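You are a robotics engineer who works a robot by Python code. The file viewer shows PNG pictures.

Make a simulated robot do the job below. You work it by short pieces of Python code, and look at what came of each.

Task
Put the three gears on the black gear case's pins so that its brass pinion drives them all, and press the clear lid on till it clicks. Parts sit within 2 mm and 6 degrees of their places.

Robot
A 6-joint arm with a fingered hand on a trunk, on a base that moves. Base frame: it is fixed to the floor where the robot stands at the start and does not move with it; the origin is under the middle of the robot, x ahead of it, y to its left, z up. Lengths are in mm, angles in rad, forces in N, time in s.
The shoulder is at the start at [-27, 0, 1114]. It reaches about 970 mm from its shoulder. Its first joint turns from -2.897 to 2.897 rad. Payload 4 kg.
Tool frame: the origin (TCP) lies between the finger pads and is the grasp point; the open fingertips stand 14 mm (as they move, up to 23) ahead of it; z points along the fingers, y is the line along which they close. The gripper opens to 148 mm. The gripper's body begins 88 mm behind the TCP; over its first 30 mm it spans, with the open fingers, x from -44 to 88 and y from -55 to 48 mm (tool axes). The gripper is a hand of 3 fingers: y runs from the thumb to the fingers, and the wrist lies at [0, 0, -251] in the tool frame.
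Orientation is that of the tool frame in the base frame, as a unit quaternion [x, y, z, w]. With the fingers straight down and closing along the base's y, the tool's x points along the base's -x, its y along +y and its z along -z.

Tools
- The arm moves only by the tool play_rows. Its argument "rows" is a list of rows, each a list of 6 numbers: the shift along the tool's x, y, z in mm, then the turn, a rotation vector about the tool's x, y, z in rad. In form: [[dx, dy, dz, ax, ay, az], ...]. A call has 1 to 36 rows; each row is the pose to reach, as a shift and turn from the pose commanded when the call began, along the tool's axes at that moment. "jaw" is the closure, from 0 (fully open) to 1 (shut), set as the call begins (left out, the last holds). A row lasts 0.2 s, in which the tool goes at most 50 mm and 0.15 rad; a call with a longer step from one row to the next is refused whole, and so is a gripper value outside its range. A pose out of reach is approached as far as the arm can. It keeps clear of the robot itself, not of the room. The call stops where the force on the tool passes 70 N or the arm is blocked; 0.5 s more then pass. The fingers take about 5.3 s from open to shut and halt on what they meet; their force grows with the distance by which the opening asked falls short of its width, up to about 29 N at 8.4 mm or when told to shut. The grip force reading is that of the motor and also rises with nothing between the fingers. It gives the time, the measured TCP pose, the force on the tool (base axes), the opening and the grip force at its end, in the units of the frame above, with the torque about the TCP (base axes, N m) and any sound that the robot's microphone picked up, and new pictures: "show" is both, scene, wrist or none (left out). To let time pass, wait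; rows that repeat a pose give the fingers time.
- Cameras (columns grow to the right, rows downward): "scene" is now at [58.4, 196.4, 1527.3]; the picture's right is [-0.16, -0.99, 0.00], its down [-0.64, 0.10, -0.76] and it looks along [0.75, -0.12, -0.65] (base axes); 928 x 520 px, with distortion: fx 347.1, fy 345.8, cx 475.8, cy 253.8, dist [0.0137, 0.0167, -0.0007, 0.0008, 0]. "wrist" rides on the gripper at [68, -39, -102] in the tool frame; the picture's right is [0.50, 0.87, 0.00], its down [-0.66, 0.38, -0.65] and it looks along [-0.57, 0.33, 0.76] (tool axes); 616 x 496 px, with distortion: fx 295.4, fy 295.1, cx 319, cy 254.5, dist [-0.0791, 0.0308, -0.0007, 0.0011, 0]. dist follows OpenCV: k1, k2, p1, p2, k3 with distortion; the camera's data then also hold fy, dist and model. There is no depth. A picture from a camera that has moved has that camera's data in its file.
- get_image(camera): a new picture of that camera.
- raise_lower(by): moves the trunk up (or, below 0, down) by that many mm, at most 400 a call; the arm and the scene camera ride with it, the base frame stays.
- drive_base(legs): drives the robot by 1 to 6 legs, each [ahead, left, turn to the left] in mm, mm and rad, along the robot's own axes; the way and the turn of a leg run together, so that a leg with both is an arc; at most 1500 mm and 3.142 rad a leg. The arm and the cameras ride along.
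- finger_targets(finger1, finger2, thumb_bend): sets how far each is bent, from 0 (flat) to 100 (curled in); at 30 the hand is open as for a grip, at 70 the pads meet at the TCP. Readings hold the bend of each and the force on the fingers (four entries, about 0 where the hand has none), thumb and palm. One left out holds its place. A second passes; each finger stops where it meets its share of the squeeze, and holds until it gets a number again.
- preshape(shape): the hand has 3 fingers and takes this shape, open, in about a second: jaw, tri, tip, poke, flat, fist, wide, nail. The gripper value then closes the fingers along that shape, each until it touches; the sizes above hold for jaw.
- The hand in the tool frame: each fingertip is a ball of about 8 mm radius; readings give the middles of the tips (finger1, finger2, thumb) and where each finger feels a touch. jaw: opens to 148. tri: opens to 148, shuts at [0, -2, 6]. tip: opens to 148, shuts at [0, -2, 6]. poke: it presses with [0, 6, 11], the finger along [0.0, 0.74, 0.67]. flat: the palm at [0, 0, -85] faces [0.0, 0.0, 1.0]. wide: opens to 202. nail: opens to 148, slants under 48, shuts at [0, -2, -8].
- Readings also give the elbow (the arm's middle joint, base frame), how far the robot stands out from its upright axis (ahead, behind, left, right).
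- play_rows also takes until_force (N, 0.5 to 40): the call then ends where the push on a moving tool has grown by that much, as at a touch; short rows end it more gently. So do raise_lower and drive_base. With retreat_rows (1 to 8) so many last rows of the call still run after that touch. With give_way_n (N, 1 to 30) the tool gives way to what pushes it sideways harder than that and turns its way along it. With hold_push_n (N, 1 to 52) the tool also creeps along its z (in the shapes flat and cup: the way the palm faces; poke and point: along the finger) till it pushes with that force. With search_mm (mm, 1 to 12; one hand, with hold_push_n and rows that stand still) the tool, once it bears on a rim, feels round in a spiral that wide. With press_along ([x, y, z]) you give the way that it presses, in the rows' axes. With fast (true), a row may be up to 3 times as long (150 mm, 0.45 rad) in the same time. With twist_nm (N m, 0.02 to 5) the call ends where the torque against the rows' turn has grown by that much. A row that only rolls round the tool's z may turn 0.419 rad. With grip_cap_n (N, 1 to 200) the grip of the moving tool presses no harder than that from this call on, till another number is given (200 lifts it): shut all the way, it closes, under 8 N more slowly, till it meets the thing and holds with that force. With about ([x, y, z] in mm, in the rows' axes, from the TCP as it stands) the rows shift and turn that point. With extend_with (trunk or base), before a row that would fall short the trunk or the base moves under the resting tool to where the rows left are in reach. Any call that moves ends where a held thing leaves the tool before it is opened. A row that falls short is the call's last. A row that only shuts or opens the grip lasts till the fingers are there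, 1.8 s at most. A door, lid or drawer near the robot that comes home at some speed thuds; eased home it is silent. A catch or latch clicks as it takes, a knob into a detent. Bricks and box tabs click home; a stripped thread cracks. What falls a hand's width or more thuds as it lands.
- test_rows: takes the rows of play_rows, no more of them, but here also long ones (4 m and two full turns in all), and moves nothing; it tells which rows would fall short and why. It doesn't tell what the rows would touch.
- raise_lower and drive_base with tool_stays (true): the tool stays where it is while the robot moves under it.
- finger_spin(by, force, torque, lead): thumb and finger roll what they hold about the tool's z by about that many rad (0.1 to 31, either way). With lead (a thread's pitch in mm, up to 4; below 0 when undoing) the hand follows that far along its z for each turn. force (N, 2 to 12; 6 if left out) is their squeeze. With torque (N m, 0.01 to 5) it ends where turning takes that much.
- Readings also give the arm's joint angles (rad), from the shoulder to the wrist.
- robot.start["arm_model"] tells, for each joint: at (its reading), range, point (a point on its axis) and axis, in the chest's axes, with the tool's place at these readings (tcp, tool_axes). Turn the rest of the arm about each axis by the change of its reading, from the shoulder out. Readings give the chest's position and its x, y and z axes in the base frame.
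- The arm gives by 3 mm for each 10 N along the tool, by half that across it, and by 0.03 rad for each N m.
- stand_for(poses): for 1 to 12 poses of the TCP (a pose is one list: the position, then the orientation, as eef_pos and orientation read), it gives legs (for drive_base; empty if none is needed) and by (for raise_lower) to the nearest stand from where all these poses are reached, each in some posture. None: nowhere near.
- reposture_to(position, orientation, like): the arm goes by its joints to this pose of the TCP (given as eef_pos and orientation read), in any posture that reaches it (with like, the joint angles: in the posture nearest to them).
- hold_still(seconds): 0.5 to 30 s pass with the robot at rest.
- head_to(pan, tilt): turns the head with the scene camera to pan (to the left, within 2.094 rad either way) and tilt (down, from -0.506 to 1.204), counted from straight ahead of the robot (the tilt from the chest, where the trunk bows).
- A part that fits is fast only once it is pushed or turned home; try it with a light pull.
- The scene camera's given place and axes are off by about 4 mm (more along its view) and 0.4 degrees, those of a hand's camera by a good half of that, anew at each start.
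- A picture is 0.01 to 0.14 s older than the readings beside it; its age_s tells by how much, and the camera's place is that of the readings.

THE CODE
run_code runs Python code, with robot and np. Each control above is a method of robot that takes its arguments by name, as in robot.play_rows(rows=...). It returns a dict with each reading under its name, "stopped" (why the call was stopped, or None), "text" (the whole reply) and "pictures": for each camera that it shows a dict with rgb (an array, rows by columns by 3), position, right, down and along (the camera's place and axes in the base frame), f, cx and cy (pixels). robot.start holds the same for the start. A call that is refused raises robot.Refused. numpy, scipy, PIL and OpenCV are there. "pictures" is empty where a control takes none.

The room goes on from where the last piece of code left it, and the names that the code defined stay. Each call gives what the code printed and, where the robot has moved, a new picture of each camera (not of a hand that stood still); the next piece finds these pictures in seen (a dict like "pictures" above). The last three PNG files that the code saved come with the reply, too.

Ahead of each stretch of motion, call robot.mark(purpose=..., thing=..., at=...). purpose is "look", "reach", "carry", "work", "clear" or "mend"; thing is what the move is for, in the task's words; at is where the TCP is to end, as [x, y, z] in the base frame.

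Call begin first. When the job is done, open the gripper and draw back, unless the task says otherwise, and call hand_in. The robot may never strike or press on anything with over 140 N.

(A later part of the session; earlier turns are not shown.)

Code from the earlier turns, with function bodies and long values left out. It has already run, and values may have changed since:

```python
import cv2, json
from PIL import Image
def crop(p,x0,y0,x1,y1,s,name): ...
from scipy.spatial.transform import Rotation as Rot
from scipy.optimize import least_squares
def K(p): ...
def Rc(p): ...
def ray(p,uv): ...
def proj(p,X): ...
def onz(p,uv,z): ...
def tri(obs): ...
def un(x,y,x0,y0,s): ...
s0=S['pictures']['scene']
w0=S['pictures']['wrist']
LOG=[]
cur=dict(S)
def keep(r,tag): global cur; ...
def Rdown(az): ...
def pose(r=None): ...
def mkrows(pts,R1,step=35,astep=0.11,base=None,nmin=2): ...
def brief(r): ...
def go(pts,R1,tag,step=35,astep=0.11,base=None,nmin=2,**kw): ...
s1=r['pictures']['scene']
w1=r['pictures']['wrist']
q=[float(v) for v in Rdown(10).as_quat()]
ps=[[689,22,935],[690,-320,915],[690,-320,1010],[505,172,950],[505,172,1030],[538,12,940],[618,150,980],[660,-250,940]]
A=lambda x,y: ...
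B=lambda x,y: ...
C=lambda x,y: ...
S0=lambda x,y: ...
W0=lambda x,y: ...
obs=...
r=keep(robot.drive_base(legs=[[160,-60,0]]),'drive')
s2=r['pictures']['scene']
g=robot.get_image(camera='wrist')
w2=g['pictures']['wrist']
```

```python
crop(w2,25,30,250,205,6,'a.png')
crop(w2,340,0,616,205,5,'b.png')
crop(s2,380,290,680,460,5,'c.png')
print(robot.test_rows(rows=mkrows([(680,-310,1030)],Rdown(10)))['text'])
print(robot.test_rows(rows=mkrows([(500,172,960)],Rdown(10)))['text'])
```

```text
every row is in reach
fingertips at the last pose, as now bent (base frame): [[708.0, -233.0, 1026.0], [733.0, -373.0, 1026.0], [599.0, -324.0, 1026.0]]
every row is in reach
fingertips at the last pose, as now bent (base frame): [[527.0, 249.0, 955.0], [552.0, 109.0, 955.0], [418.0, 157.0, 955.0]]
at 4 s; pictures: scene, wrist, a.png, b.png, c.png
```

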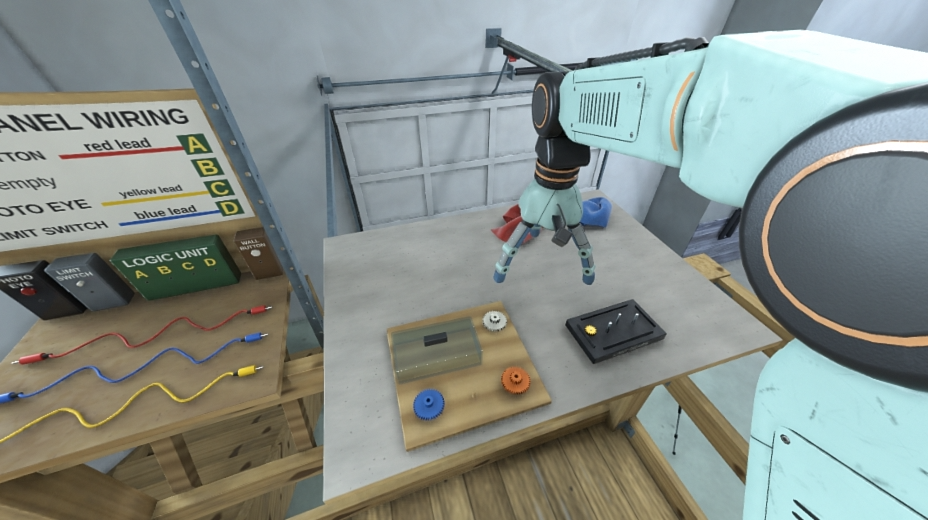

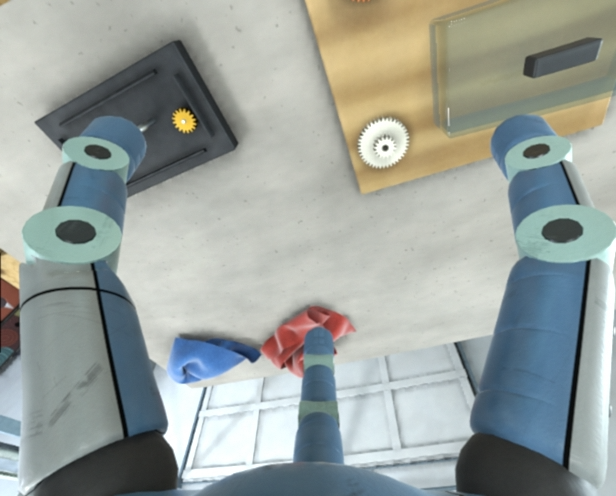

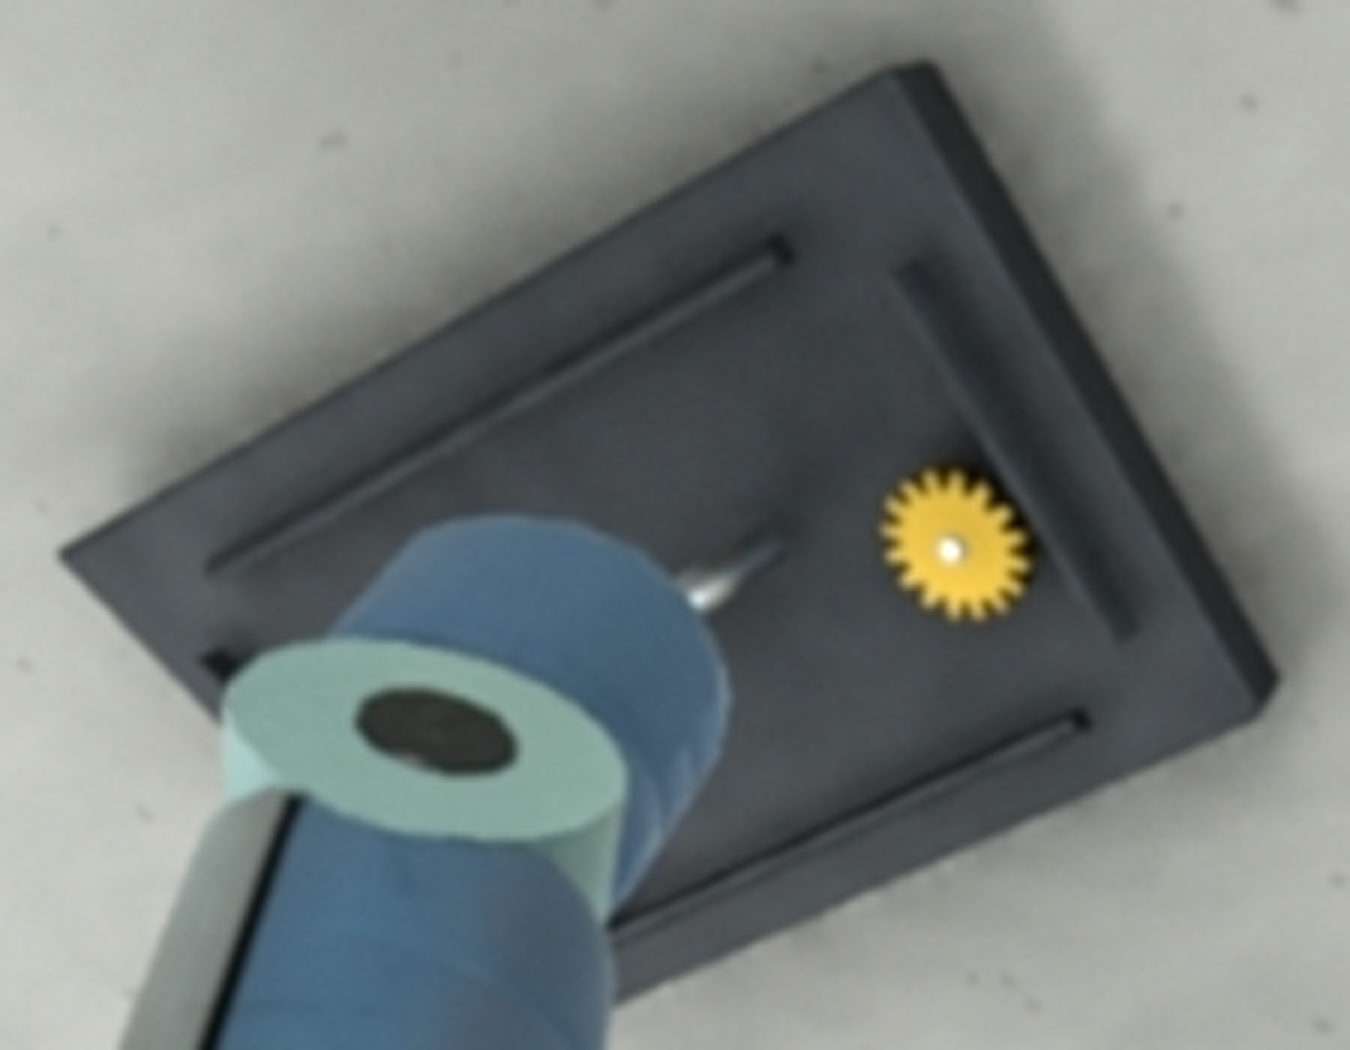

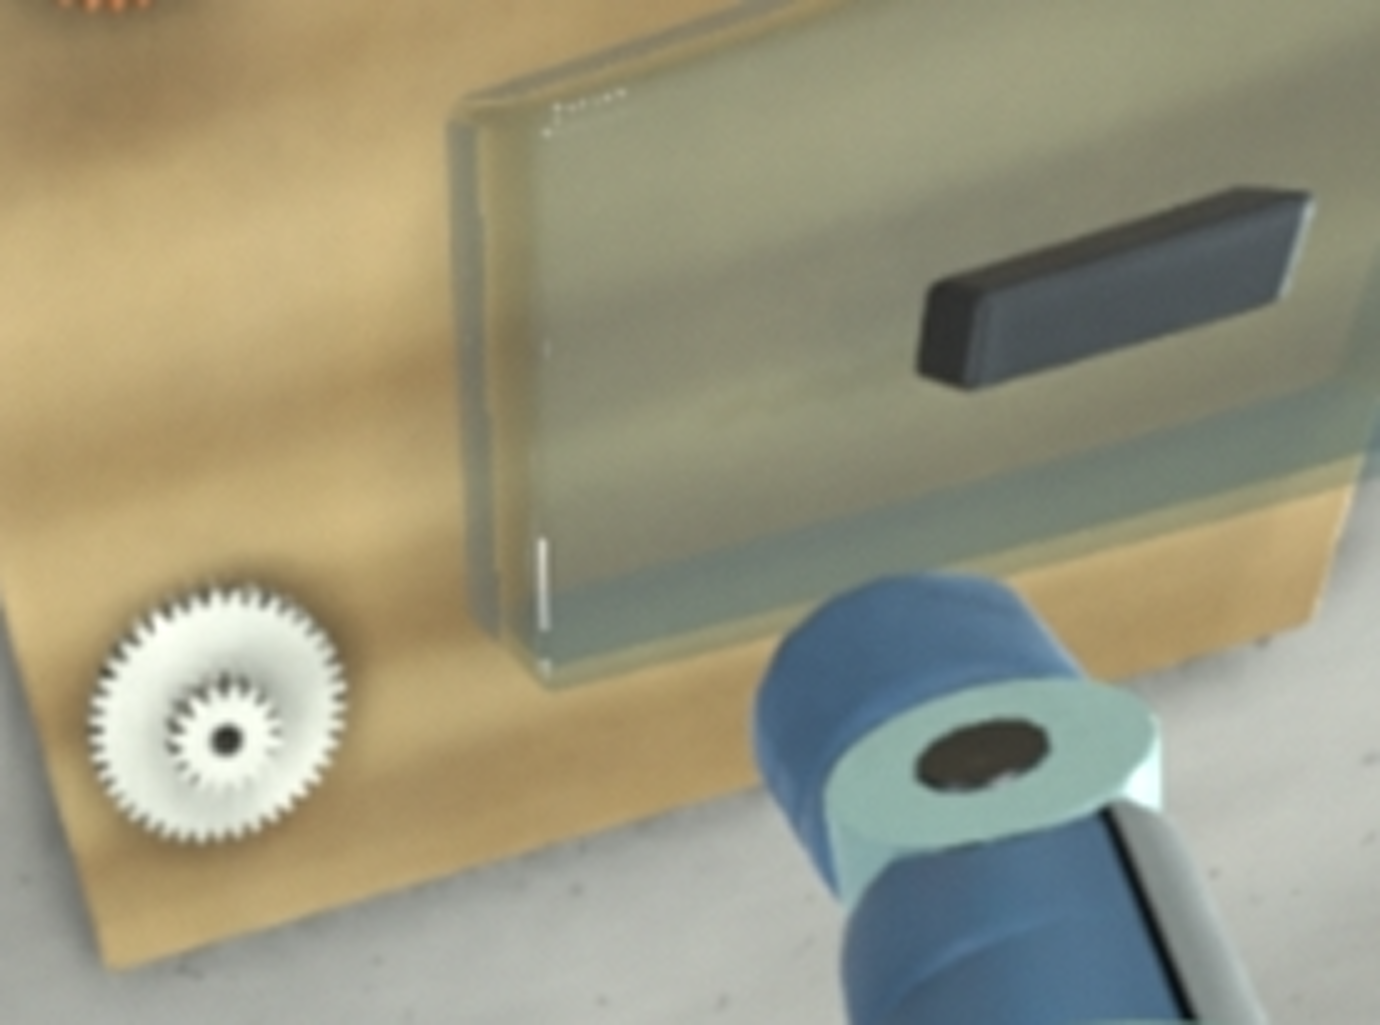

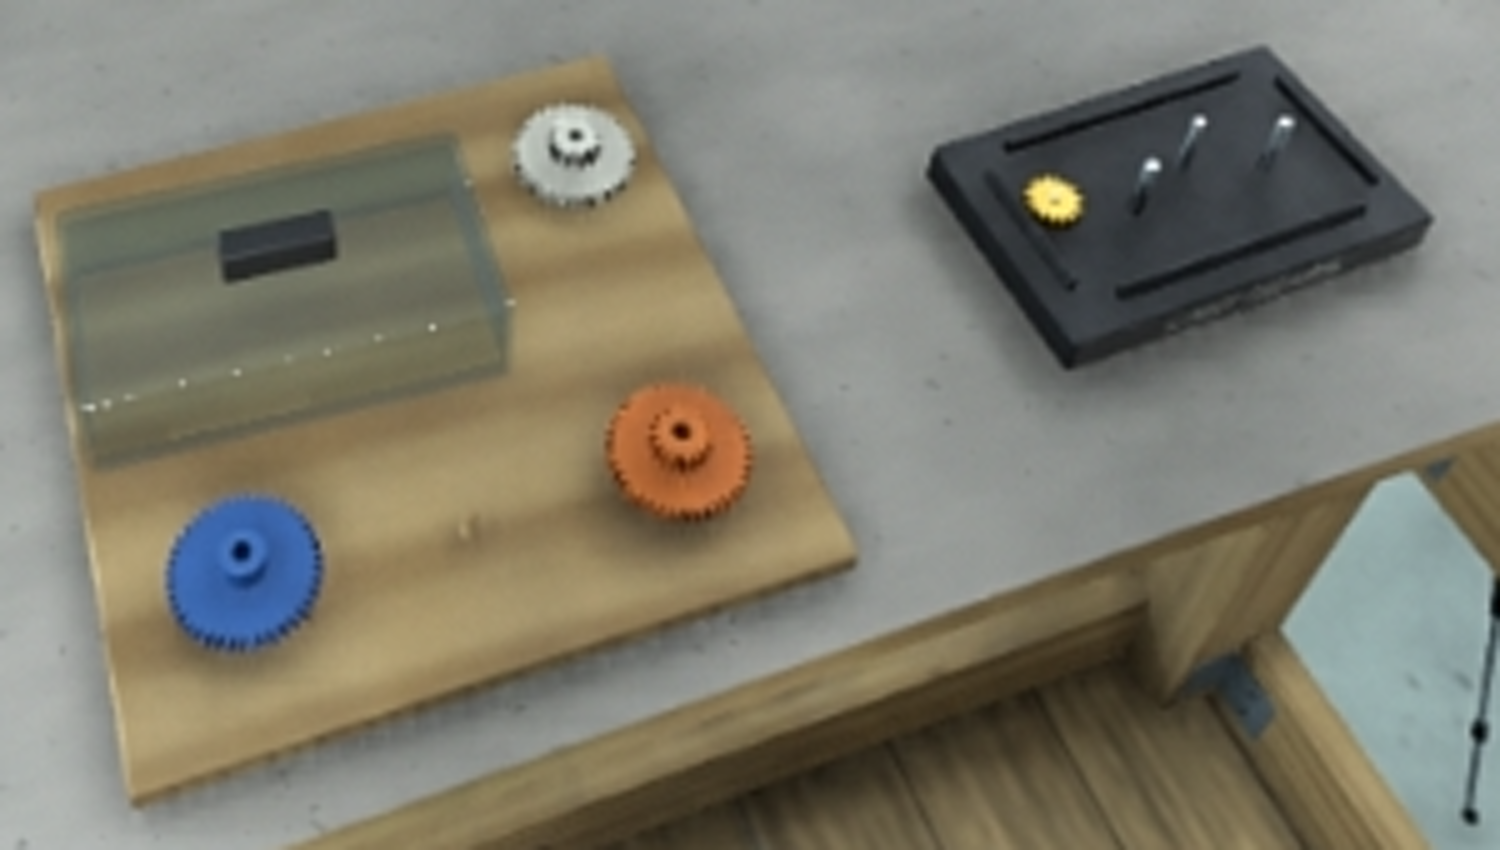

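```python
A2=lambda x,y:un(x,y,25,30,6); B2=lambda x,y:un(x,y,340,0,5); C2=lambda x,y:un(x,y,380,290,5)
PIC={'s0':s0,'w0':w0,'s1':s1,'w1':w1,'s2':s2,'w2':w2}
OBS=[]
for k,o in obs.items():
    for p,uv in o:
        nm=[n for n in PIC if PIC[n] is p][0]; OBS.append((k,nm,uv))
def add(nm,f,d):
    for k,v in d.items(): OBS.append((k,nm,f(*v)))
add('w2',A2,{'cnl':(892,70),'cfl':(1253,715),'cnr':(58,553),'cnl_b':(932,60),'pinion':(953,548)})
add('w2',B2,{'white':(226,740),'bfr':(108,972),'bfl':(1310,622)})
add('s2',C2,{'white':(575,135),'orange':(681,431),'blue':(241,551),'bnr':(857,558),'bnl':(133,800),'bfr':(603,55),'bfl':(35,193),
 'pin1':(1153,164),'pin2':(1200,122),'pin3':(1286,122),'pinion':(1054,200),'cnl':(1075,349),'cfl':(933,152),'cfr':(1265,44),'cnr':(1433,219),'cnl_b':(1068,369)})
add('s1',C,{'cnr':(1058,412)}); add('w0',W0,{'cnr':(68,76)})
def corr(p,d,e=None):
    q=dict(p); R=Rc(p)
    pos=np.array(p['position'])+R@d[:3]; R=R@Rot.from_rotvec(d[3:6]).as_matrix()
    if e is not None:
        pos=pos+e[:3]; R=Rot.from_rotvec(e[3:6]).as_matrix()@R
    q['position']=pos;q['right'],q['down'],q['along']=R.T
    return q
LEVEL=[['bnr','bnl','bfr','bfl'],['cnl','cfl','cfr','cnr'],['pin1','pin2','pin3']]
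def bundle(sp=0.7,sr=0.002,spx=0.5,verbose=True):
    names=sorted({o[0] for o in OBS if sum(1 for x in OBS if x[0]==o[0])>1}); pics=sorted({o[1] for o in OBS})
    X0=np.array([tri([(PIC[n],uv) for k,n,uv in OBS if k==a])[0] for a in names])
    by={n:[(names.index(k),uv) for k,m,uv in OBS if m==n and k in names] for n in pics}
    def unpack(x):
        return x[:6],x[6:12],x[12:12+6*len(pics)].reshape(-1,6),x[12+6*len(pics):].reshape(-1,3)
    def res(x):
        dw,ds,E,X=unpack(x); out=[dw[:3]/2,dw[3:]/0.004,ds[:3]/4,ds[3:]/0.007]
        for i,n in enumerate(pics):
            k=2.5 if n in('s0','s1','w0','w1') else 1
            out+= [E[i,:3]/sp/k,E[i,3:]/sr/k]
            if not by[n]: continue
            q=corr(PIC[n],dw if n[0]=='w' else ds,E[i])
            out.append(((proj(q,X[[j for j,_ in by[n]]])-np.array([uv for _,uv in by[n]]))/spx).ravel())
        for g in LEVEL:
            z=np.array([X[names.index(a),2] for a in g if a in names]); 
            if len(z): out.append((z-z.mean())/0.2)
        return np.concatenate(out)
    x0=np.r_[np.zeros(12+6*len(pics)),X0.ravel()]
    sol=least_squares(res,x0,x_scale='jac',loss='soft_l1',f_scale=2)
    dw,ds,E,X=unpack(sol.x)
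    sd=np.sqrt(np.diag(np.linalg.inv(sol.jac.T@sol.jac))); SD=unpack(sd)[3]
    Q={n:corr(PIC[n],dw if n[0]=='w' else ds,E[i]) for i,n in enumerate(pics)}
    if verbose:
        print('cost',sol.cost,'n',len(sol.fun),'dw',dw[:3],dw[3:]*1000,'ds',ds[:3],ds[3:]*1000)
        for i,n in enumerate(pics): print(n,E[i,:3],E[i,3:]*1000)
        for a,x,s in zip(names,X,SD): print(a,x,'+-',s,'maxres',max(np.linalg.norm(proj(Q[n],x)[0]-uv) for k,n,uv in OBS if k==a).round(1))
    return dict(zip(names,X)),Q,dw,ds
X,Q,dw,ds=bundle()
d2=lambda a,b:np.linalg.norm((X[a]-X[b])[:2])
print(d2('pinion','pin1'),d2('pin1','pin2'),d2('pin2','pin3'),d2('pin1','pin3'),d2('pinion','pin2'))
for t,r in LOG:
    if 'wrist' in r['pictures']:
        p,R=pose(r); w=r['pictures']['wrist']; print(t,R.inv().apply(w['position']-p),(R.inv()*Rot.from_matrix(Rc(w))).as_rotvec()*1000)
p,R=pose(); print(R.inv().apply(w2['position']-p),(R.inv()*Rot.from_matrix(Rc(w2))).as_rotvec()*1000)
```

```text
cost 16.229528957286654 n 183 dw [-0.01 -0.31  1.27] [ 0.08 -0.46 -0.24] ds [-0.37 -1.88 -5.89] [-0.35  5.95 -4.87]
s0 [ 0.52 -0.32  0.18] [-0.07 -1.32 -0.83]
s1 [ 0.12 -0.06  0.27] [-0.42 -1.   -0.54]
s2 [-0.18  0.08  0.06] [-0.49  0.49  0.12]
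w0 [-0.07 -0.08 -0.26] [ 1.79 -3.38 -1.61]
w1 [ 1.7  -0.73 -0.6 ] [ 0.96 -1.03 -1.34]
w2 [-0.16  0.1  -0.  ] [-0.16  0.79  0.44]
bfl [688.7  245.59 943.45] +- [3.04 3.36 3.37] maxres 0.5
bfr [729.01  -5.64 943.42] +- [3.09 2.26 3.37] maxres 0.9
blue [502.37 166.77 979.59] +- [2.35 2.54 3.49] maxres 0.4
bnl [447.28 206.55 943.42] +- [2.26 2.74 3.37] maxres 0.4
bnr [486.3  -42.77 943.43] +- [2.1  2.1  3.37] maxres 0.4
cfl [ 649.52 -131.34  949.79] +- [2.64 2.13 3.19] maxres 0.6
cfr [ 685.31 -299.45  949.78] +- [3.05 2.86 3.19] maxres 0.2
cnl [ 550.94 -150.36  949.75] +- [2.24 2.09 3.19] maxres 0.5
cnl_b [ 550.9  -150.96  933.06] +- [2.28 2.17 3.34] maxres 0.5
cnr [ 585.76 -319.38  949.8 ] +- [2.53 2.77 3.19] maxres 0.5
orange [527.86  11.3  969.43] +- [2.57 2.08 4.11] maxres 0.3
pin1 [ 608.01 -201.86  979.15] +- [2.98 2.72 3.71] maxres 0.2
pin2 [ 625.6  -230.97  979.16] +- [3.12 2.9  3.71] maxres 0.4
pin3 [ 620.54 -265.59  979.14] +- [3.08 2.94 3.7 ] maxres 0.5
pinion [ 611.62 -165.9   959.33] +- [2.45 2.23 3.3 ] maxres 0.3
white [670.84  20.27 961.83] +- [2.75 2.19 3.4 ] maxres 0.4
36.13872230099106 34.01725818582555 34.9844209668763 64.95132108366136 66.55730312855832
start [  67.6   -38.1  -100.12] [-647.35 -372.63 1002.64]
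way1 [  70.42  -39.   -102.63] [-645.57 -372.78 1000.5 ]
[  69.76  -38.59 -102.26] [-644.62 -373.51  999.6 ]
at 4 s; pictures: none, as the robot has not moved
```

```python
def rect(q,c,half,s=8,ang=0,hy=None):
    # top view: picture up = +x(rotated by ang), picture right = -y
    hy=hy or half
    nx=int(2*half*s); ny=int(2*hy*s)
    u=(np.arange(ny)+.5)/s-hy; v=(np.arange(nx)+.5)/s-half
    U,V=np.meshgrid(u,v); a=np.radians(ang); ex=np.array([np.cos(a),np.sin(a),0]); ey=np.array([-np.sin(a),np.cos(a),0])
    P=np.array(c)+(-V[...,None])*ex+(-U[...,None])*ey
    uv=fproj(q,P.reshape(-1,3)).reshape(nx,ny,2).astype(np.float32)
    return cv2.remap(q['rgb'],uv[...,0],uv[...,1],cv2.INTER_CUBIC)
def fproj(p,X):
    Xc=(np.atleast_2d(X)-p['position'])@Rc(p); x=Xc[:,0]/Xc[:,2]; y=Xc[:,1]/Xc[:,2]
    k1,k2,p1,p2,k3=p['dist']; r2=x*x+y*y; f=1+k1*r2+k2*r2*r2+k3*r2**3
    return np.c_[p['f']*(x*f+2*p1*x*y+p2*(r2+2*x*x))+p['cx'],p['fy']*(y*f+p1*(r2+2*y*y)+2*p2*x*y)+p['cy']]
proj=lambda p,X: fproj(p,np.array(X,float))
def rings(im,s,rs,col=(255,0,0)):
    im=im.copy(); h,w=im.shape[:2]
    for r_ in rs: cv2.circle(im,(w//2,h//2),int(round(r_*s)),col,1,cv2.LINE_AA)
    return im
ims=[rings(rect(Q['w2'],X['white']-[0,0,11],32,10),10,[25,30]),rings(rect(Q['w1'],X['orange']-[0,0,11],32,10),10,[25,30],(0,255,0)),
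rings(rect(Q['w1'],X['blue']-[0,0,11],32,10),10,[25,30]),rings(rect(Q['w2'],X['pinion'],32,10),10,[10,15])]
Image.fromarray(np.vstack([np.hstack(ims[:2]),np.hstack(ims[2:])])).save('a.png')
```

```text
at 4 s; pictures: a.png
```

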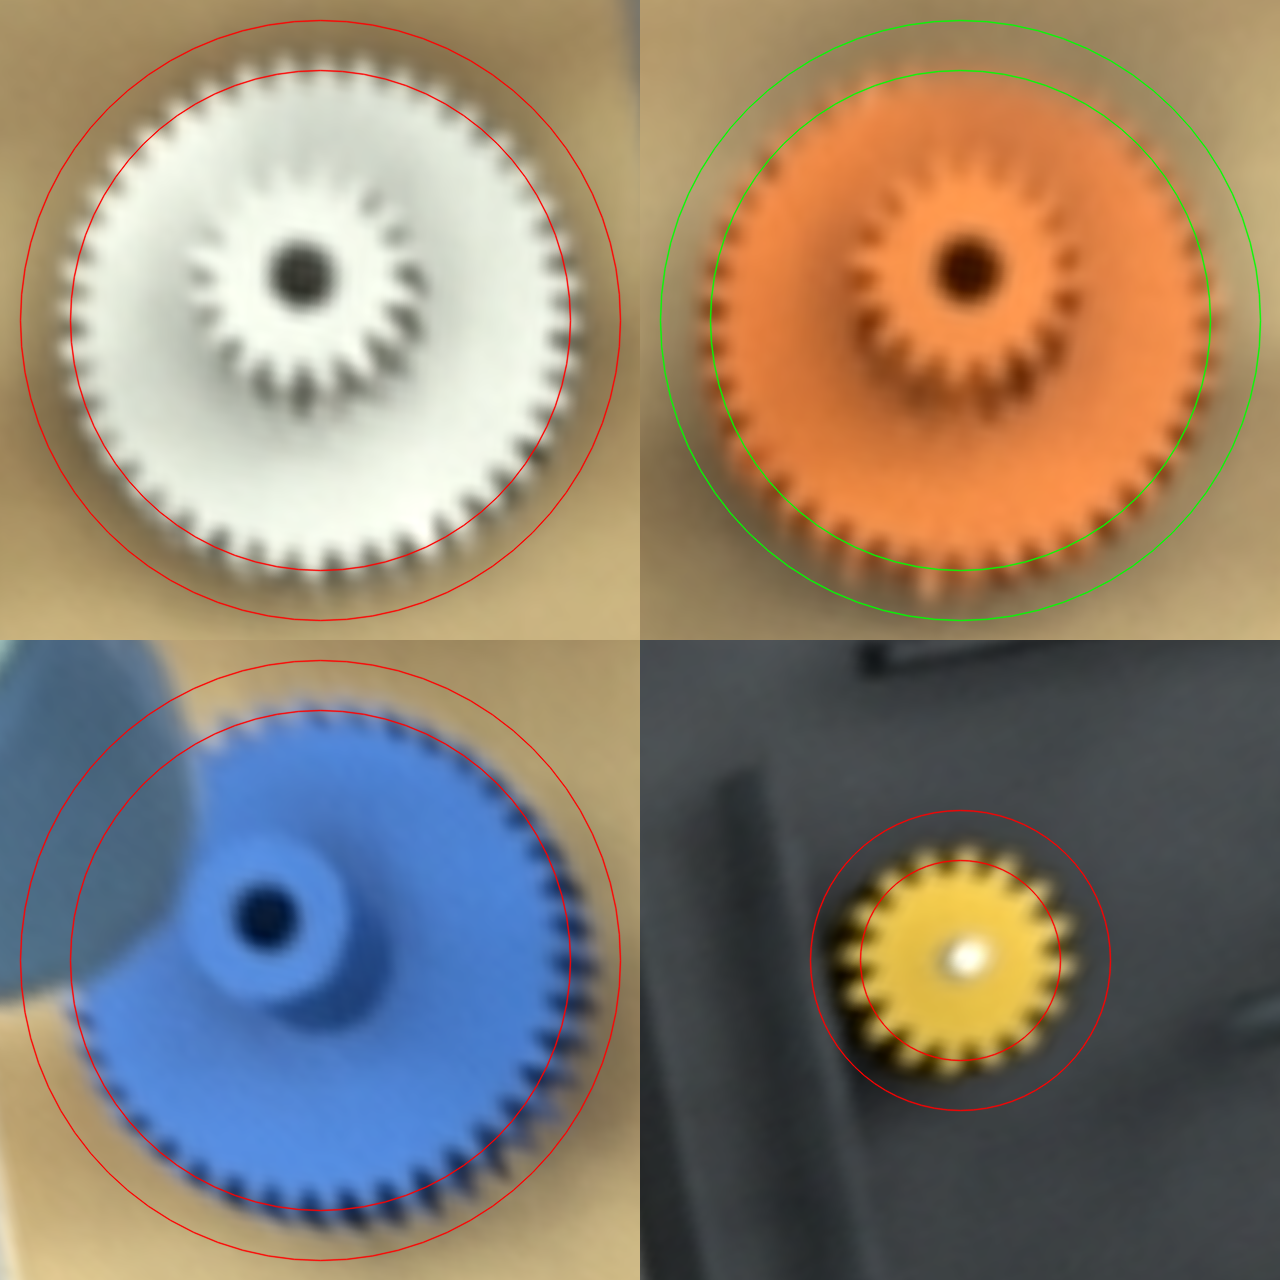

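```python
robot.mark(purpose='reach',thing='white gear',at=[671,20,970])
r=go([(668,16,1090),(671,20,1030)],Rdown(50),'w_above',nmin=18,jaw=0.76)
print(r['text'])
PIC['w3']=w3=r['pictures']['wrist'];PIC['s3']=r['pictures']['scene']
p,R=pose(); print(R.inv().apply(w3['position']-p),(R.inv()*Rot.from_matrix(Rc(w3))).as_rotvec()*1000)
crop(w3,220,70,420,320,5,'a.png')
```

```text
time: 8.1
eef_pos: [670.8, 19.0, 1031.6]
orientation: [0.341, 0.94, -0.003, -0.001]
ft_force: [-0.4, 1.0, -0.5]
moment: [-0.02, -0.02, -0.04]
finger_gap: 36.1
grasp_force: 0.1
shape: jaw
bend: [61.0, 61.0, 60.0]
finger forces: [0.0, 0.0, 0.0, 0.1, 0.0, 0.0]
fingertips: [[21.9, 12.9, 7.0], [-21.5, 12.8, 6.2], [0.7, -25.8, 6.5]]
joint angles: [-0.157, 0.396, 0.0, 1.543, -0.03, 1.066, -0.707]
elbow: [357.5, -33.1, 1419.0]
joints allow a turn about the tool's z of: [3.665, -2.269]
trunk travel left (down, up): [-265.0, 52.0]
robot x, y, heading: [159.7, -59.4, 0.006]
stands out: [577.0, 285.0, 347.0, 260.0]
chest position: [104.1, -59.4, 1118.4]
chest axes: [[0.9898, 0.0, -0.1421], [0.0, 1.0, 0.0], [0.1421, 0.0, 0.9898]]
head pan, tilt: [-0.157, 0.703]
[  69.05  -39.32 -101.16] [-646.01 -371.05  997.78]
at 8 s; pictures: scene, wrist, a.png
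```

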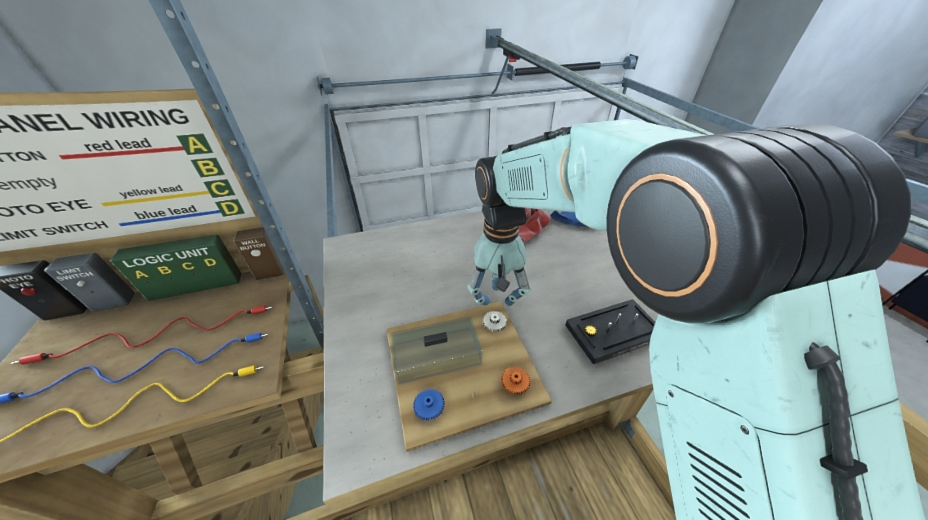

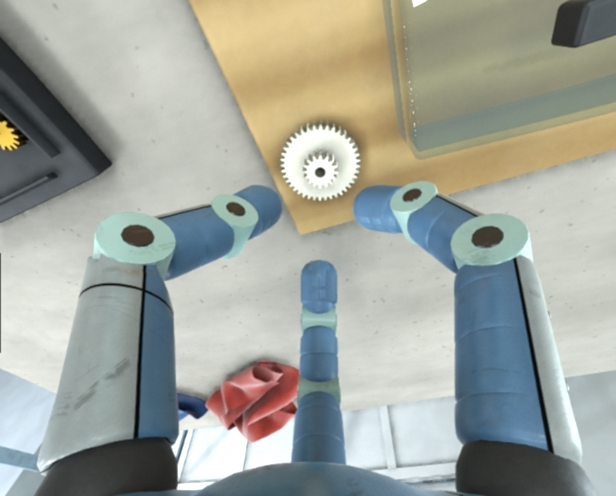

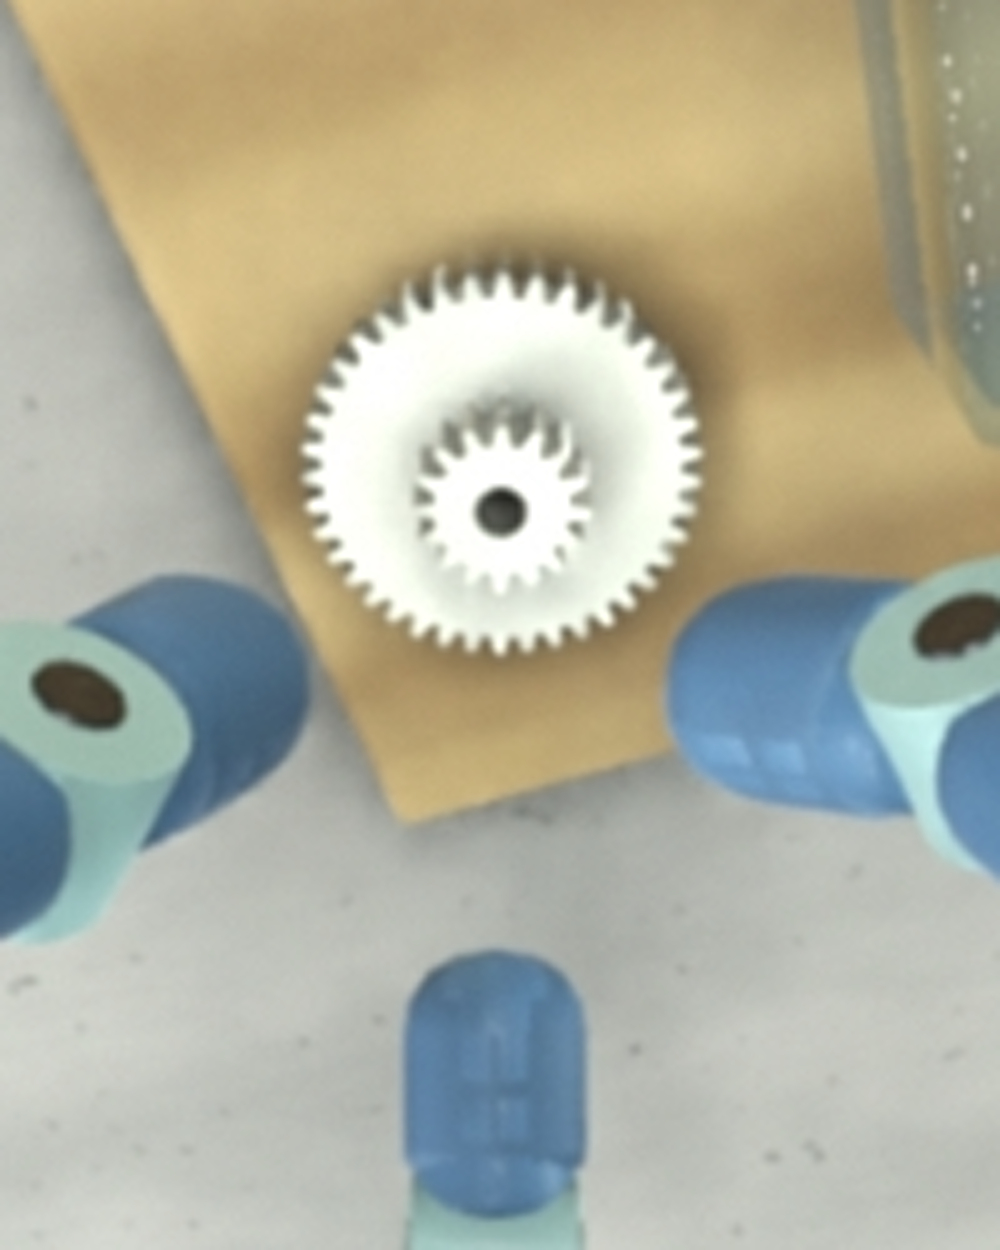

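```python
from scipy.ndimage import map_coordinates, gaussian_filter
def gray(p): return p['rgb'].astype(float)@[.299,.587,.114]
def hole(p,uv,rad):
    g=gray(p); u,v=uv
    for _ in range(3):
        yy,xx=np.mgrid[0:g.shape[0],0:g.shape[1]]; d=np.hypot(xx-u,yy-v)
        hi=np.median(g[(d>rad-1)&(d<rad+.5)]); lo=np.percentile(g[d<rad*.45],70)
        w=np.clip(((hi-g)/(hi-lo)-.25)/.5,0,1)*(d<rad)
        u,v=(w*xx).sum()/w.sum(),(w*yy).sum()/w.sum()
    return (u,v),np.sqrt(w.sum()/np.pi)
h,_=hole(w3,un(501,511,220,70,5),8); print(h,_,un(501,511,220,70,5))
OBS.append(('white','w3',h)); OBS.append(('bfr','w3',un(400,828,220,70,5)))
crop(w3,0,30,130,230,6,'a.png')
OBS.append(('cfl','w3',(102,172)))
X,Q,dw,ds=bundle()
def ringsig(q,c,r_,n=720,Rm=None):
    th=np.arange(n)*2*np.pi/n; L=np.c_[r_*np.cos(th),r_*np.sin(th),0*th]
    if Rm is not None: L=Rm.apply(L)
    uv=proj(q,np.array(c)+L); return th,map_coordinates(gray(q),[uv[:,1],uv[:,0]],order=3)
def spec(q,c,r_):
    th,s=ringsig(q,c,r_); F=np.fft.rfft(s-s.mean())/len(s)*2; k=np.argsort(-abs(F[8:60]))[:3]+8
    return [(int(i),round(abs(F[i]),1),round(np.degrees(-np.angle(F[i])/i),2)) for i in k]
for dz in (9,10,11,12,13): print(dz,spec(Q['w3'],X['white']-[0,0,dz],25),spec(Q['w2'],X['white']-[0,0,dz],25)[0],spec(Q['w1'],X['orange']-[0,0,dz],25)[0],spec(Q['w1'],X['blue']-[0,0,dz],25)[0])
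print(spec(Q['w3'],X['white'],9.7),spec(Q['w1'],X['orange'],9.7),spec(Q['w2'],X['pinion']-[0,0,1],10.3))
Image.fromarray(np.hstack([rings(rect(Q['w3'],X['white']-[0,0,11],32,10),10,[23.5,26.4]),rings(rect(Q['w3'],X['white'],32,10),10,[3,11])])).save('b.png')
```

```text
(np.float64(319.730999300975), np.float64(171.89285464736616)) 4.985242938217985 (319.8, 171.8)
cost 25.30229439448746 n 195 dw [0.21 0.06 1.59] [-1.18 -0.63 -0.44] ds [-1.52 -1.38 -7.  ] [ 1.05  7.53 -2.19]
s0 [ 0.34 -0.15  0.19] [ 0.39 -1.4  -0.72]
s1 [-0.15  0.19  0.29] [-0.33  0.05 -0.18]
s2 [-0.12  0.05  0.06] [-0.51  0.21 -0.16]
w0 [-0.74  0.11  0.14] [ 2.2  -2.21 -5.53]
w1 [ 1.3  -1.15 -1.16] [ 4.54 -1.44 -3.72]
w2 [ 0.4  -0.24 -0.69] [ 0.19 -0.4   0.48]
w3 [-0.39  0.35  0.71] [-1.18  0.87  0.85]
bfl [690.89 246.08 942.3 ] +- [2.71 2.91 3.18] maxres 0.5
bfr [731.49  -6.32 942.27] +- [2.72 2.06 3.18] maxres 1.3
blue [503.69 167.62 978.51] +- [2.24 2.28 3.35] maxres 0.4
bnl [448.52 207.77 942.27] +- [2.16 2.44 3.18] maxres 0.5
bnr [486.82 -42.52 942.27] +- [2.   2.   3.18] maxres 0.5
cfl [ 652.81 -132.83  944.98] +- [2.23 2.03 2.74] maxres 0.8
cfr [ 688.62 -303.44  945.01] +- [2.71 2.64 2.75] maxres 0.2
cnl [ 552.85 -152.32  945.02] +- [2.06 2.   2.74] maxres 0.5
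cnl_b [ 552.72 -152.55  928.97] +- [2.09 2.09 2.99] maxres 0.5
cnr [ 587.98 -323.36  945.05] +- [2.32 2.55 2.74] maxres 0.6
orange [528.83  11.48 968.08] +- [2.47 1.95 3.97] maxres 0.3
pin1 [ 610.25 -204.25  975.35] +- [2.81 2.65 3.46] maxres 0.2
pin2 [ 627.9  -233.65  975.36] +- [2.94 2.82 3.46] maxres 0.4
pin3 [ 622.69 -268.52  975.34] +- [2.91 2.84 3.45] maxres 0.4
pinion [ 614.05 -167.78  955.5 ] +- [2.22 2.14 3.  ] maxres 0.4
white [672.63  19.91 960.55] +- [2.36 1.98 3.16] maxres 0.5
9 [(40, np.float64(50.2), np.float64(-1.1)), (41, np.float64(22.2), np.float64(3.69)), (39, np.float64(9.9), np.float64(-1.55))] (40, np.float64(32.2), np.float64(-1.35)) (40, np.float64(11.1), np.float64(2.61)) (41, np.float64(10.5), np.float64(-0.45))
10 [(40, np.float64(58.3), np.float64(-1.08)), (41, np.float64(10.4), np.float64(-3.15)), (39, np.float64(8.9), np.float64(-4.31))] (40, np.float64(29.0), np.float64(-1.33)) (40, np.float64(14.4), np.float64(2.65)) (40, np.float64(12.3), np.float64(2.78))
11 [(40, np.float64(48.8), np.float64(-1.05)), (39, np.float64(24.7), np.float64(4.22)), (41, np.float64(24.4), np.float64(-1.83))] (40, np.float64(19.1), np.float64(-1.3)) (40, np.float64(13.0), np.float64(2.68)) (39, np.float64(15.2), np.float64(-2.97))
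12 [(39, np.float64(35.3), np.float64(4.08)), (41, np.float64(31.3), np.float64(-1.58)), (40, np.float64(25.1), np.float64(-1.0))] (39, np.float64(17.7), np.float64(2.79)) (39, np.float64(13.3), np.float64(-1.68)) (39, np.float64(15.5), np.float64(-3.07))
13 [(39, np.float64(33.0), np.float64(4.06)), (41, np.float64(24.1), np.float64(-1.47)), (38, np.float64(20.7), np.float64(-0.39))] (38, np.float64(13.1), np.float64(-2.67)) (39, np.float64(12.1), np.float64(-1.64)) (38, np.float64(11.9), np.float64(0.17))
[(16, np.float64(43.9), np.float64(-10.22)), (15, np.float64(14.9), np.float64(2.5)), (17, np.float64(9.4), np.float64(2.6))] [(16, np.float64(15.0), np.float64(-6.64)), (17, np.float64(4.4), np.float64(3.85)), (14, np.float64(3.7), np.float64(6.52))] [(16, np.float64(42.5), np.float64(-3.93)), (15, np.float64(14.7), np.float64(11.94)), (17, np.float64(7.9), np.float64(-7.02))]
at 8 s; pictures: a.png, b.png
```

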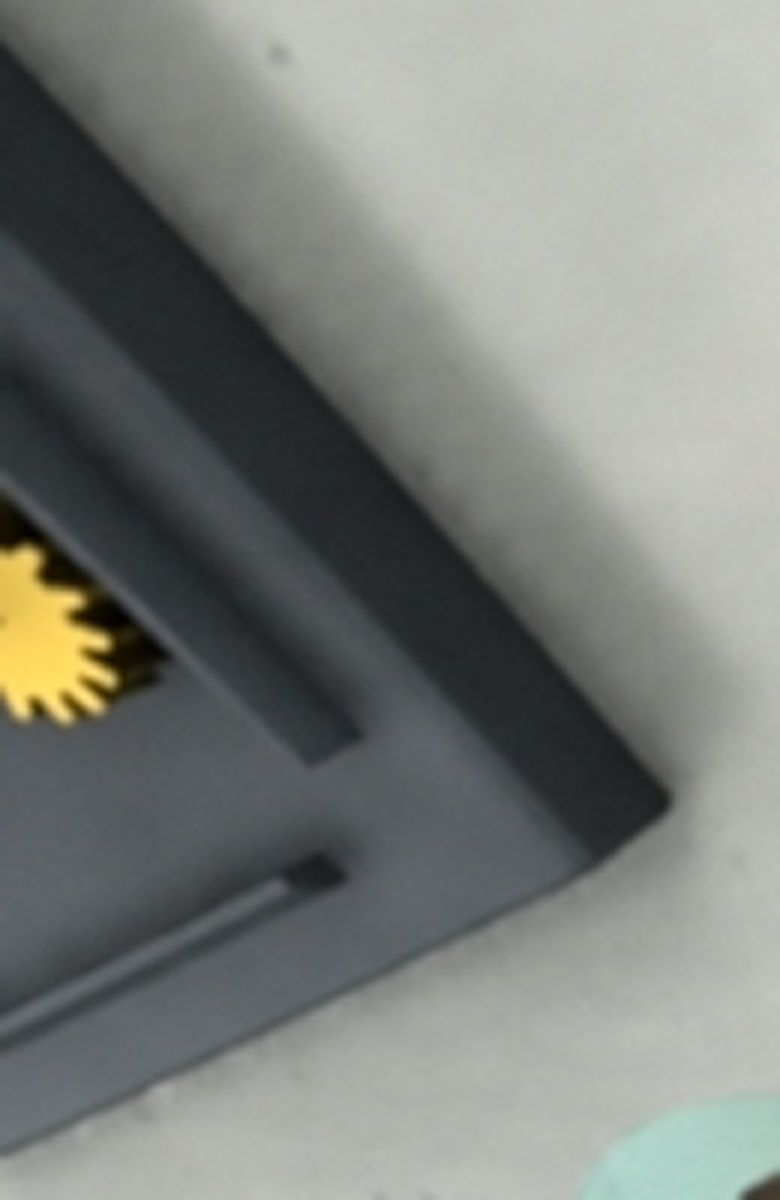

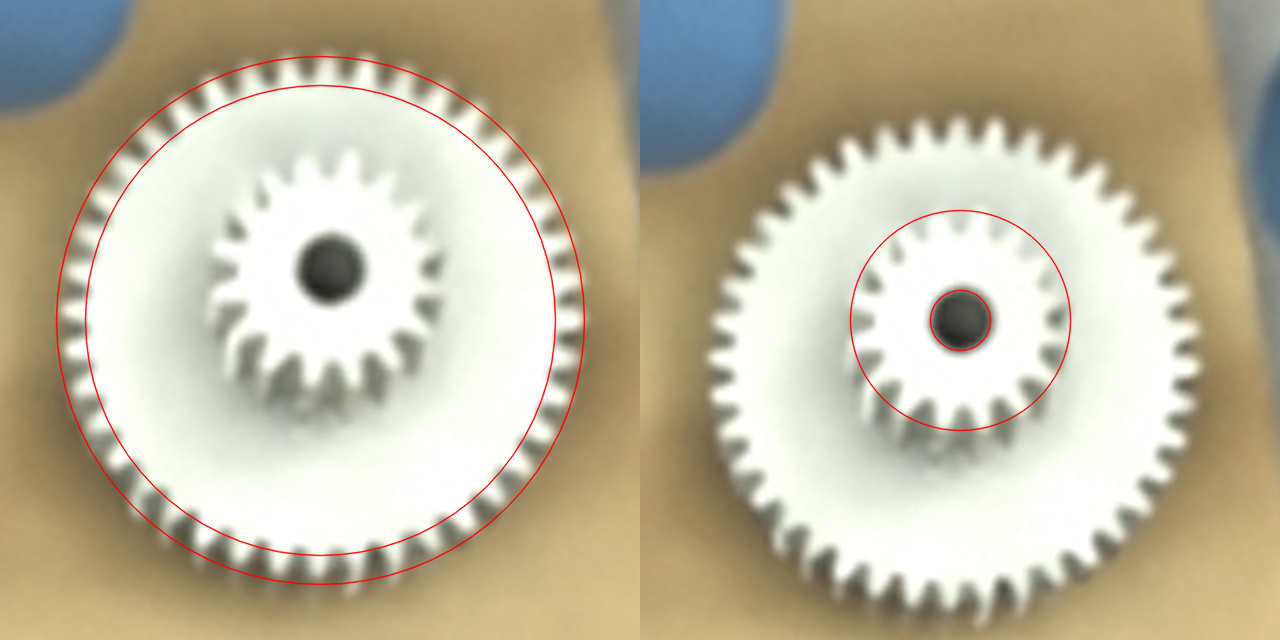

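```python
OBS=[o for o in OBS if not(o[0]=='cfl' and o[1]=='w3')]
OBS+=[('cfl','w3',un(592,868,0,30,6)),('cfl_b','w3',un(674,803,0,30,6)),('cfl_b','w2',A2(1282,680)),('cfl_b','w1',A(1147,575)),('cfl_b','s2',C2(925,175))]
X,Q,dw,ds=bundle()
Rct=Rot.from_rotvec(np.array([-645.9,-372.5,1000.1])/1000).as_matrix()
def toolcam(p,d=None):
    q=dict(p); q['position']=np.array([68.2,-39.3,-101.8]); q['right'],q['down'],q['along']=Rct.T
    return corr(q,d) if d is not None else q
def sphere_outline(q,c,r_):
    v=np.array(c)-q['position']; D=np.linalg.norm(v); v=v/D; a=np.cross(v,[0,0,1.]);a/=np.linalg.norm(a);b=np.cross(v,a)
    th=np.linspace(0,2*np.pi,60); return proj(q,np.array(c)-v*r_*r_/D+r_*np.sqrt(1-(r_/D)**2)*(np.outer(np.cos(th),a)+np.outer(np.sin(th),b)))
def overlay(p,lines,x0,y0,x1,y1,s,name,cols=None):
    c=cv2.resize(p['rgb'][y0:y1,x0:x1],None,fx=s,fy=s,interpolation=cv2.INTER_CUBIC)
    for i,L in enumerate(lines):
        L=(np.atleast_2d(L)-[x0,y0]+.5)*s-.5; col=cols[i] if cols else (255,0,0)
        if len(L)==1: cv2.drawMarker(c,tuple(int(round(v)) for v in L[0]),col,cv2.MARKER_CROSS,10,1)
        else: cv2.polylines(c,[np.round(L*16).astype(np.int32)],False,col,1,cv2.LINE_AA,4)
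    if name: Image.fromarray(c).save(name)
    return c
q=toolcam(w3)
overlay(w3,[sphere_outline(q,t,8) for t in cur['fingertips']],220,165,420,325,7,'a.png');
```

```text
cost 19.08315418730184 n 203 dw [-0.03 -0.2   1.3 ] [-0.87 -0.51  0.32] ds [-0.84 -1.74 -5.81] [ 0.66  6.95 -4.03]
s0 [ 0.54 -0.28  0.15] [ 0.12 -1.44 -0.85]
s1 [0.   0.05 0.3 ] [-0.25 -0.74 -0.49]
s2 [-0.16  0.07  0.06] [-0.55  0.38  0.03]
w0 [-0.2  -0.01 -0.08] [ 1.27 -3.56 -2.78]
w1 [ 1.73 -1.02 -0.7 ] [ 1.94 -1.66 -1.62]
w2 [ 0.17 -0.15 -0.14] [-0.6  -0.04  1.19]
w3 [-0.32  0.27  0.13] [ 0.39  0.64 -0.61]
bfl [689.57 245.14 943.7 ] +- [2.67 2.84 3.05] maxres 0.5
bfr [730.    -6.21 943.68] +- [2.65 2.04 3.05] maxres 1.0
blue [503.06 166.69 979.83] +- [2.21 2.25 3.25] maxres 0.4
bnl [448.04 206.53 943.68] +- [2.12 2.39 3.06] maxres 0.4
bnr [486.76 -42.81 943.68] +- [1.97 1.99 3.06] maxres 0.4
cfl [ 651.47 -132.24  948.26] +- [2.17 2.   2.61] maxres 0.6
cfl_b [ 651.18 -131.24  931.63] +- [2.2  2.07 2.79] maxres 0.3
cfr [ 687.1  -301.3   948.28] +- [2.65 2.57 2.62] maxres 0.2
cnl [ 552.02 -151.33  948.27] +- [2.01 1.96 2.62] maxres 0.4
cnl_b [ 551.94 -151.72  931.98] +- [2.04 2.05 2.87] maxres 0.5
cnr [ 586.99 -321.12  948.31] +- [2.27 2.46 2.62] maxres 0.6
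orange [528.44  11.16 969.55] +- [2.44 1.93 3.88] maxres 0.3
pin1 [ 609.22 -202.96  978.11] +- [2.74 2.59 3.33] maxres 0.2
pin2 [ 626.85 -232.19  978.11] +- [2.87 2.75 3.33] maxres 0.4
pin3 [ 621.73 -266.9   978.09] +- [2.83 2.76 3.32] maxres 0.5
pinion [ 612.82 -166.74  958.41] +- [2.16 2.09 2.87] maxres 0.3
white [671.35  19.92 962.17] +- [2.31 1.96 3.04] maxres 0.5
at 8 s; pictures: a.png
```

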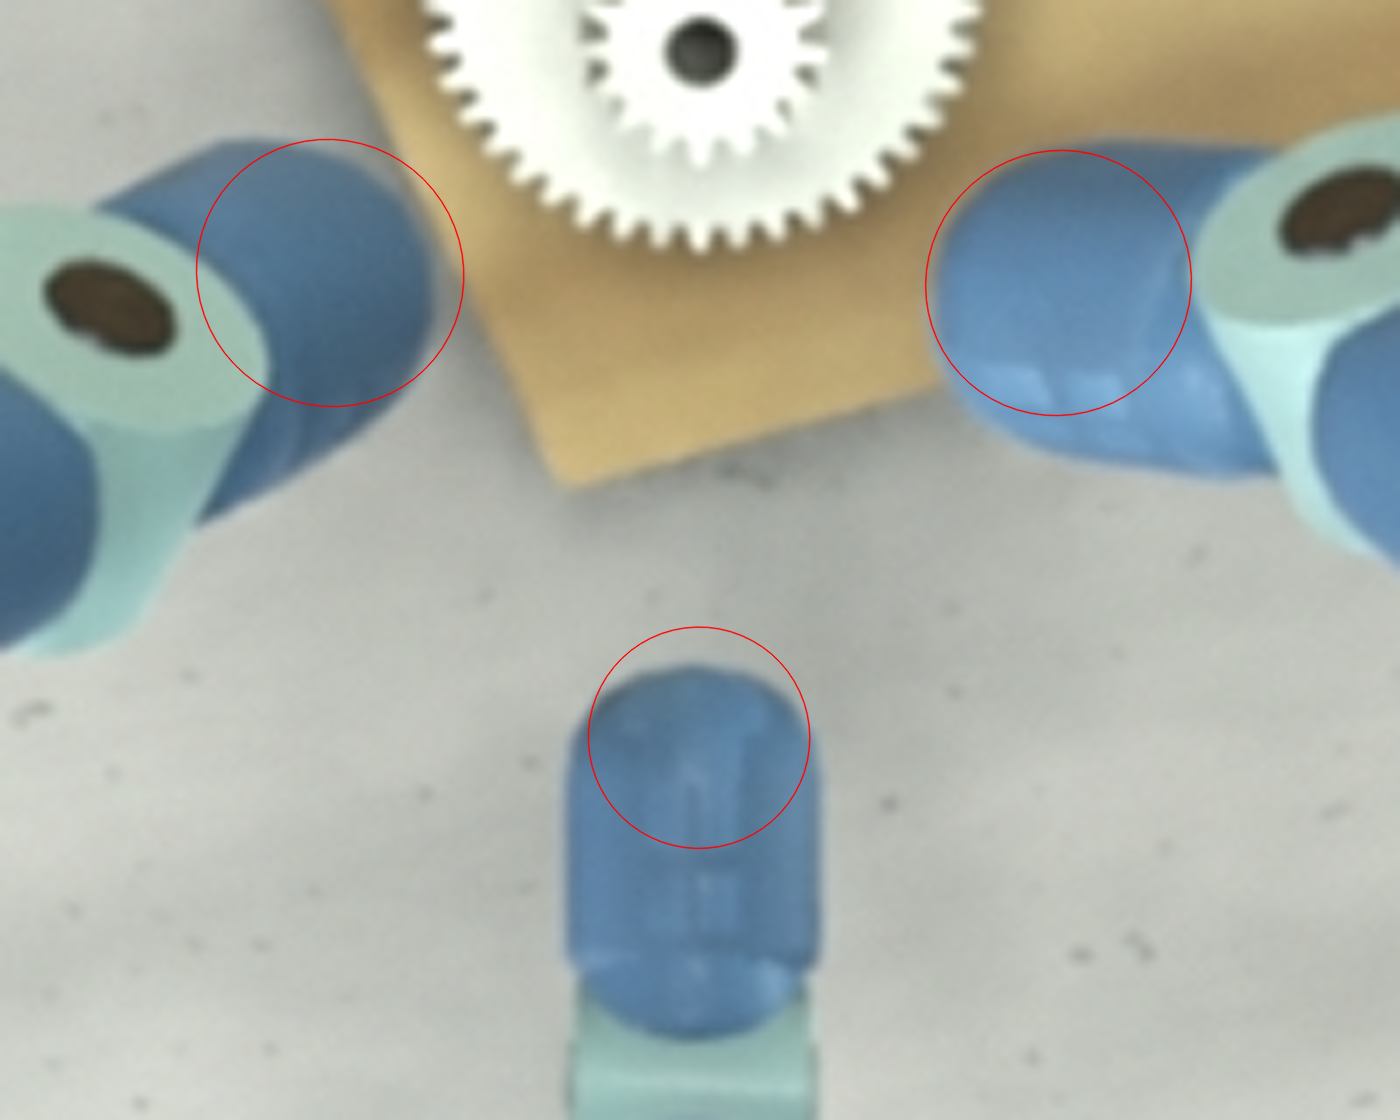

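```python
TC=np.array([68.2,-39.3,-101.8])
def campose(w):
    R=Rot.from_matrix(Rc(w)@Rct.T); return np.array(w['position'])-R.apply(TC),R
def mpose(r=None):
    r=r or cur; p,R=pose(r)
    if 'wrist' in r['pictures']:
        p2,R2=campose(r['pictures']['wrist']); p=(p+p2)/2; R=R*Rot.from_rotvec((R.inv()*R2).as_rotvec()/2)
    return p,R
def blend(a,b,k): return a[0]+(b[0]-a[0])*k, a[1]*Rot.from_rotvec((a[1].inv()*b[1]).as_rotvec()*k)
def desc(P):
    p,R=P; M=R.as_matrix(); return f"{p} az {np.degrees(np.arctan2(M[1,1],M[0,1])):.2f} zaxis(mrad) {M[:2,2]*1000}"
print(desc(pose()),desc(campose(w3)),sep='\n')
CMD=mpose()
NP=[3]
def store(r):
    NP[0]+=1; n=NP[0]
    for k,v in r['pictures'].items(): PIC[k[0]+str(n)]=v
    r['n']=n; return n
def play(rows,tag,**kw):
    global CMD
    kw.setdefault('show','both')
    r=keep(robot.play_rows(rows=rows,**kw),tag); n=store(r)
    l=np.array(rows[-1]); pred=(CMD[0]+CMD[1].apply(l[:3]),CMD[1]*Rot.from_rotvec(l[3:])); m=mpose()
    if r['stopped'] or 'hold_push_n' in kw or 'give_way_n' in kw:
        CMD=(m[0],blend(pred,m,0.3 if (pred[1].inv()*m[1]).magnitude()<0.012 else 1)[1])
    else: CMD=blend(pred,m,0.3)
    print('#',n,tag,'stopped:',r['stopped'],'t',r['time']); print(' pred',desc(pred)); print(' eef ',desc(pose()))
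    if 'wrist' in r['pictures']: print(' cam ',desc(campose(r['pictures']['wrist'])))
    skip=('time','eef_pos','orientation','shape','elbow','trunk','robot x','stands','chest','head','joint')
    print(' '+'; '.join(l for l in r['text'].split('\n') if not l.startswith(skip)))
    return r
def go(pts,R1,tag,step=35,astep=0.11,nmin=2,**kw):
    return play(mkrows(pts,R1,step,astep,CMD,nmin),tag,**kw)
robot.mark(purpose='reach',thing='white gear',at=[671,20,966])
r=go([(671.3,20,982)],Rdown(50),'w_near',nmin=5,jaw=0.79)
w4=PIC['w4']; crop(w4,220,130,420,320,6,'a.png')
```

```text
[ 670.8   19.  1031.6] az 50.12 zaxis(mrad) [-3.93 -4.96]
[ 670.13   19.77 1030.93] az 50.27 zaxis(mrad) [-4.31 -4.55]
# 4 w_near stopped: None t 9.6
 pred [671.3  20.  982. ] az 50.00 zaxis(mrad) [-0.  0.]
 eef  [671.9  20.3 981.5] az 49.76 zaxis(mrad) [3.25 3.07]
 cam  [670.82  22.22 982.51] az 49.65 zaxis(mrad) [5.86 3.22]
 ft_force: [0.4, -0.1, 0.5]; moment: [0.0, -0.02, 0.04]; finger_gap: 30.6; grasp_force: 0.1; bend: [62.0, 62.0, 62.0]; finger forces: [0.0, 0.0, 0.1, 0.0, 0.0, 0.0]; fingertips: [[20.3, 11.5, 6.1], [-19.8, 11.1, 5.4], [0.4, -22.6, 6.3]]
at 10 s; pictures: scene, wrist, a.png
```

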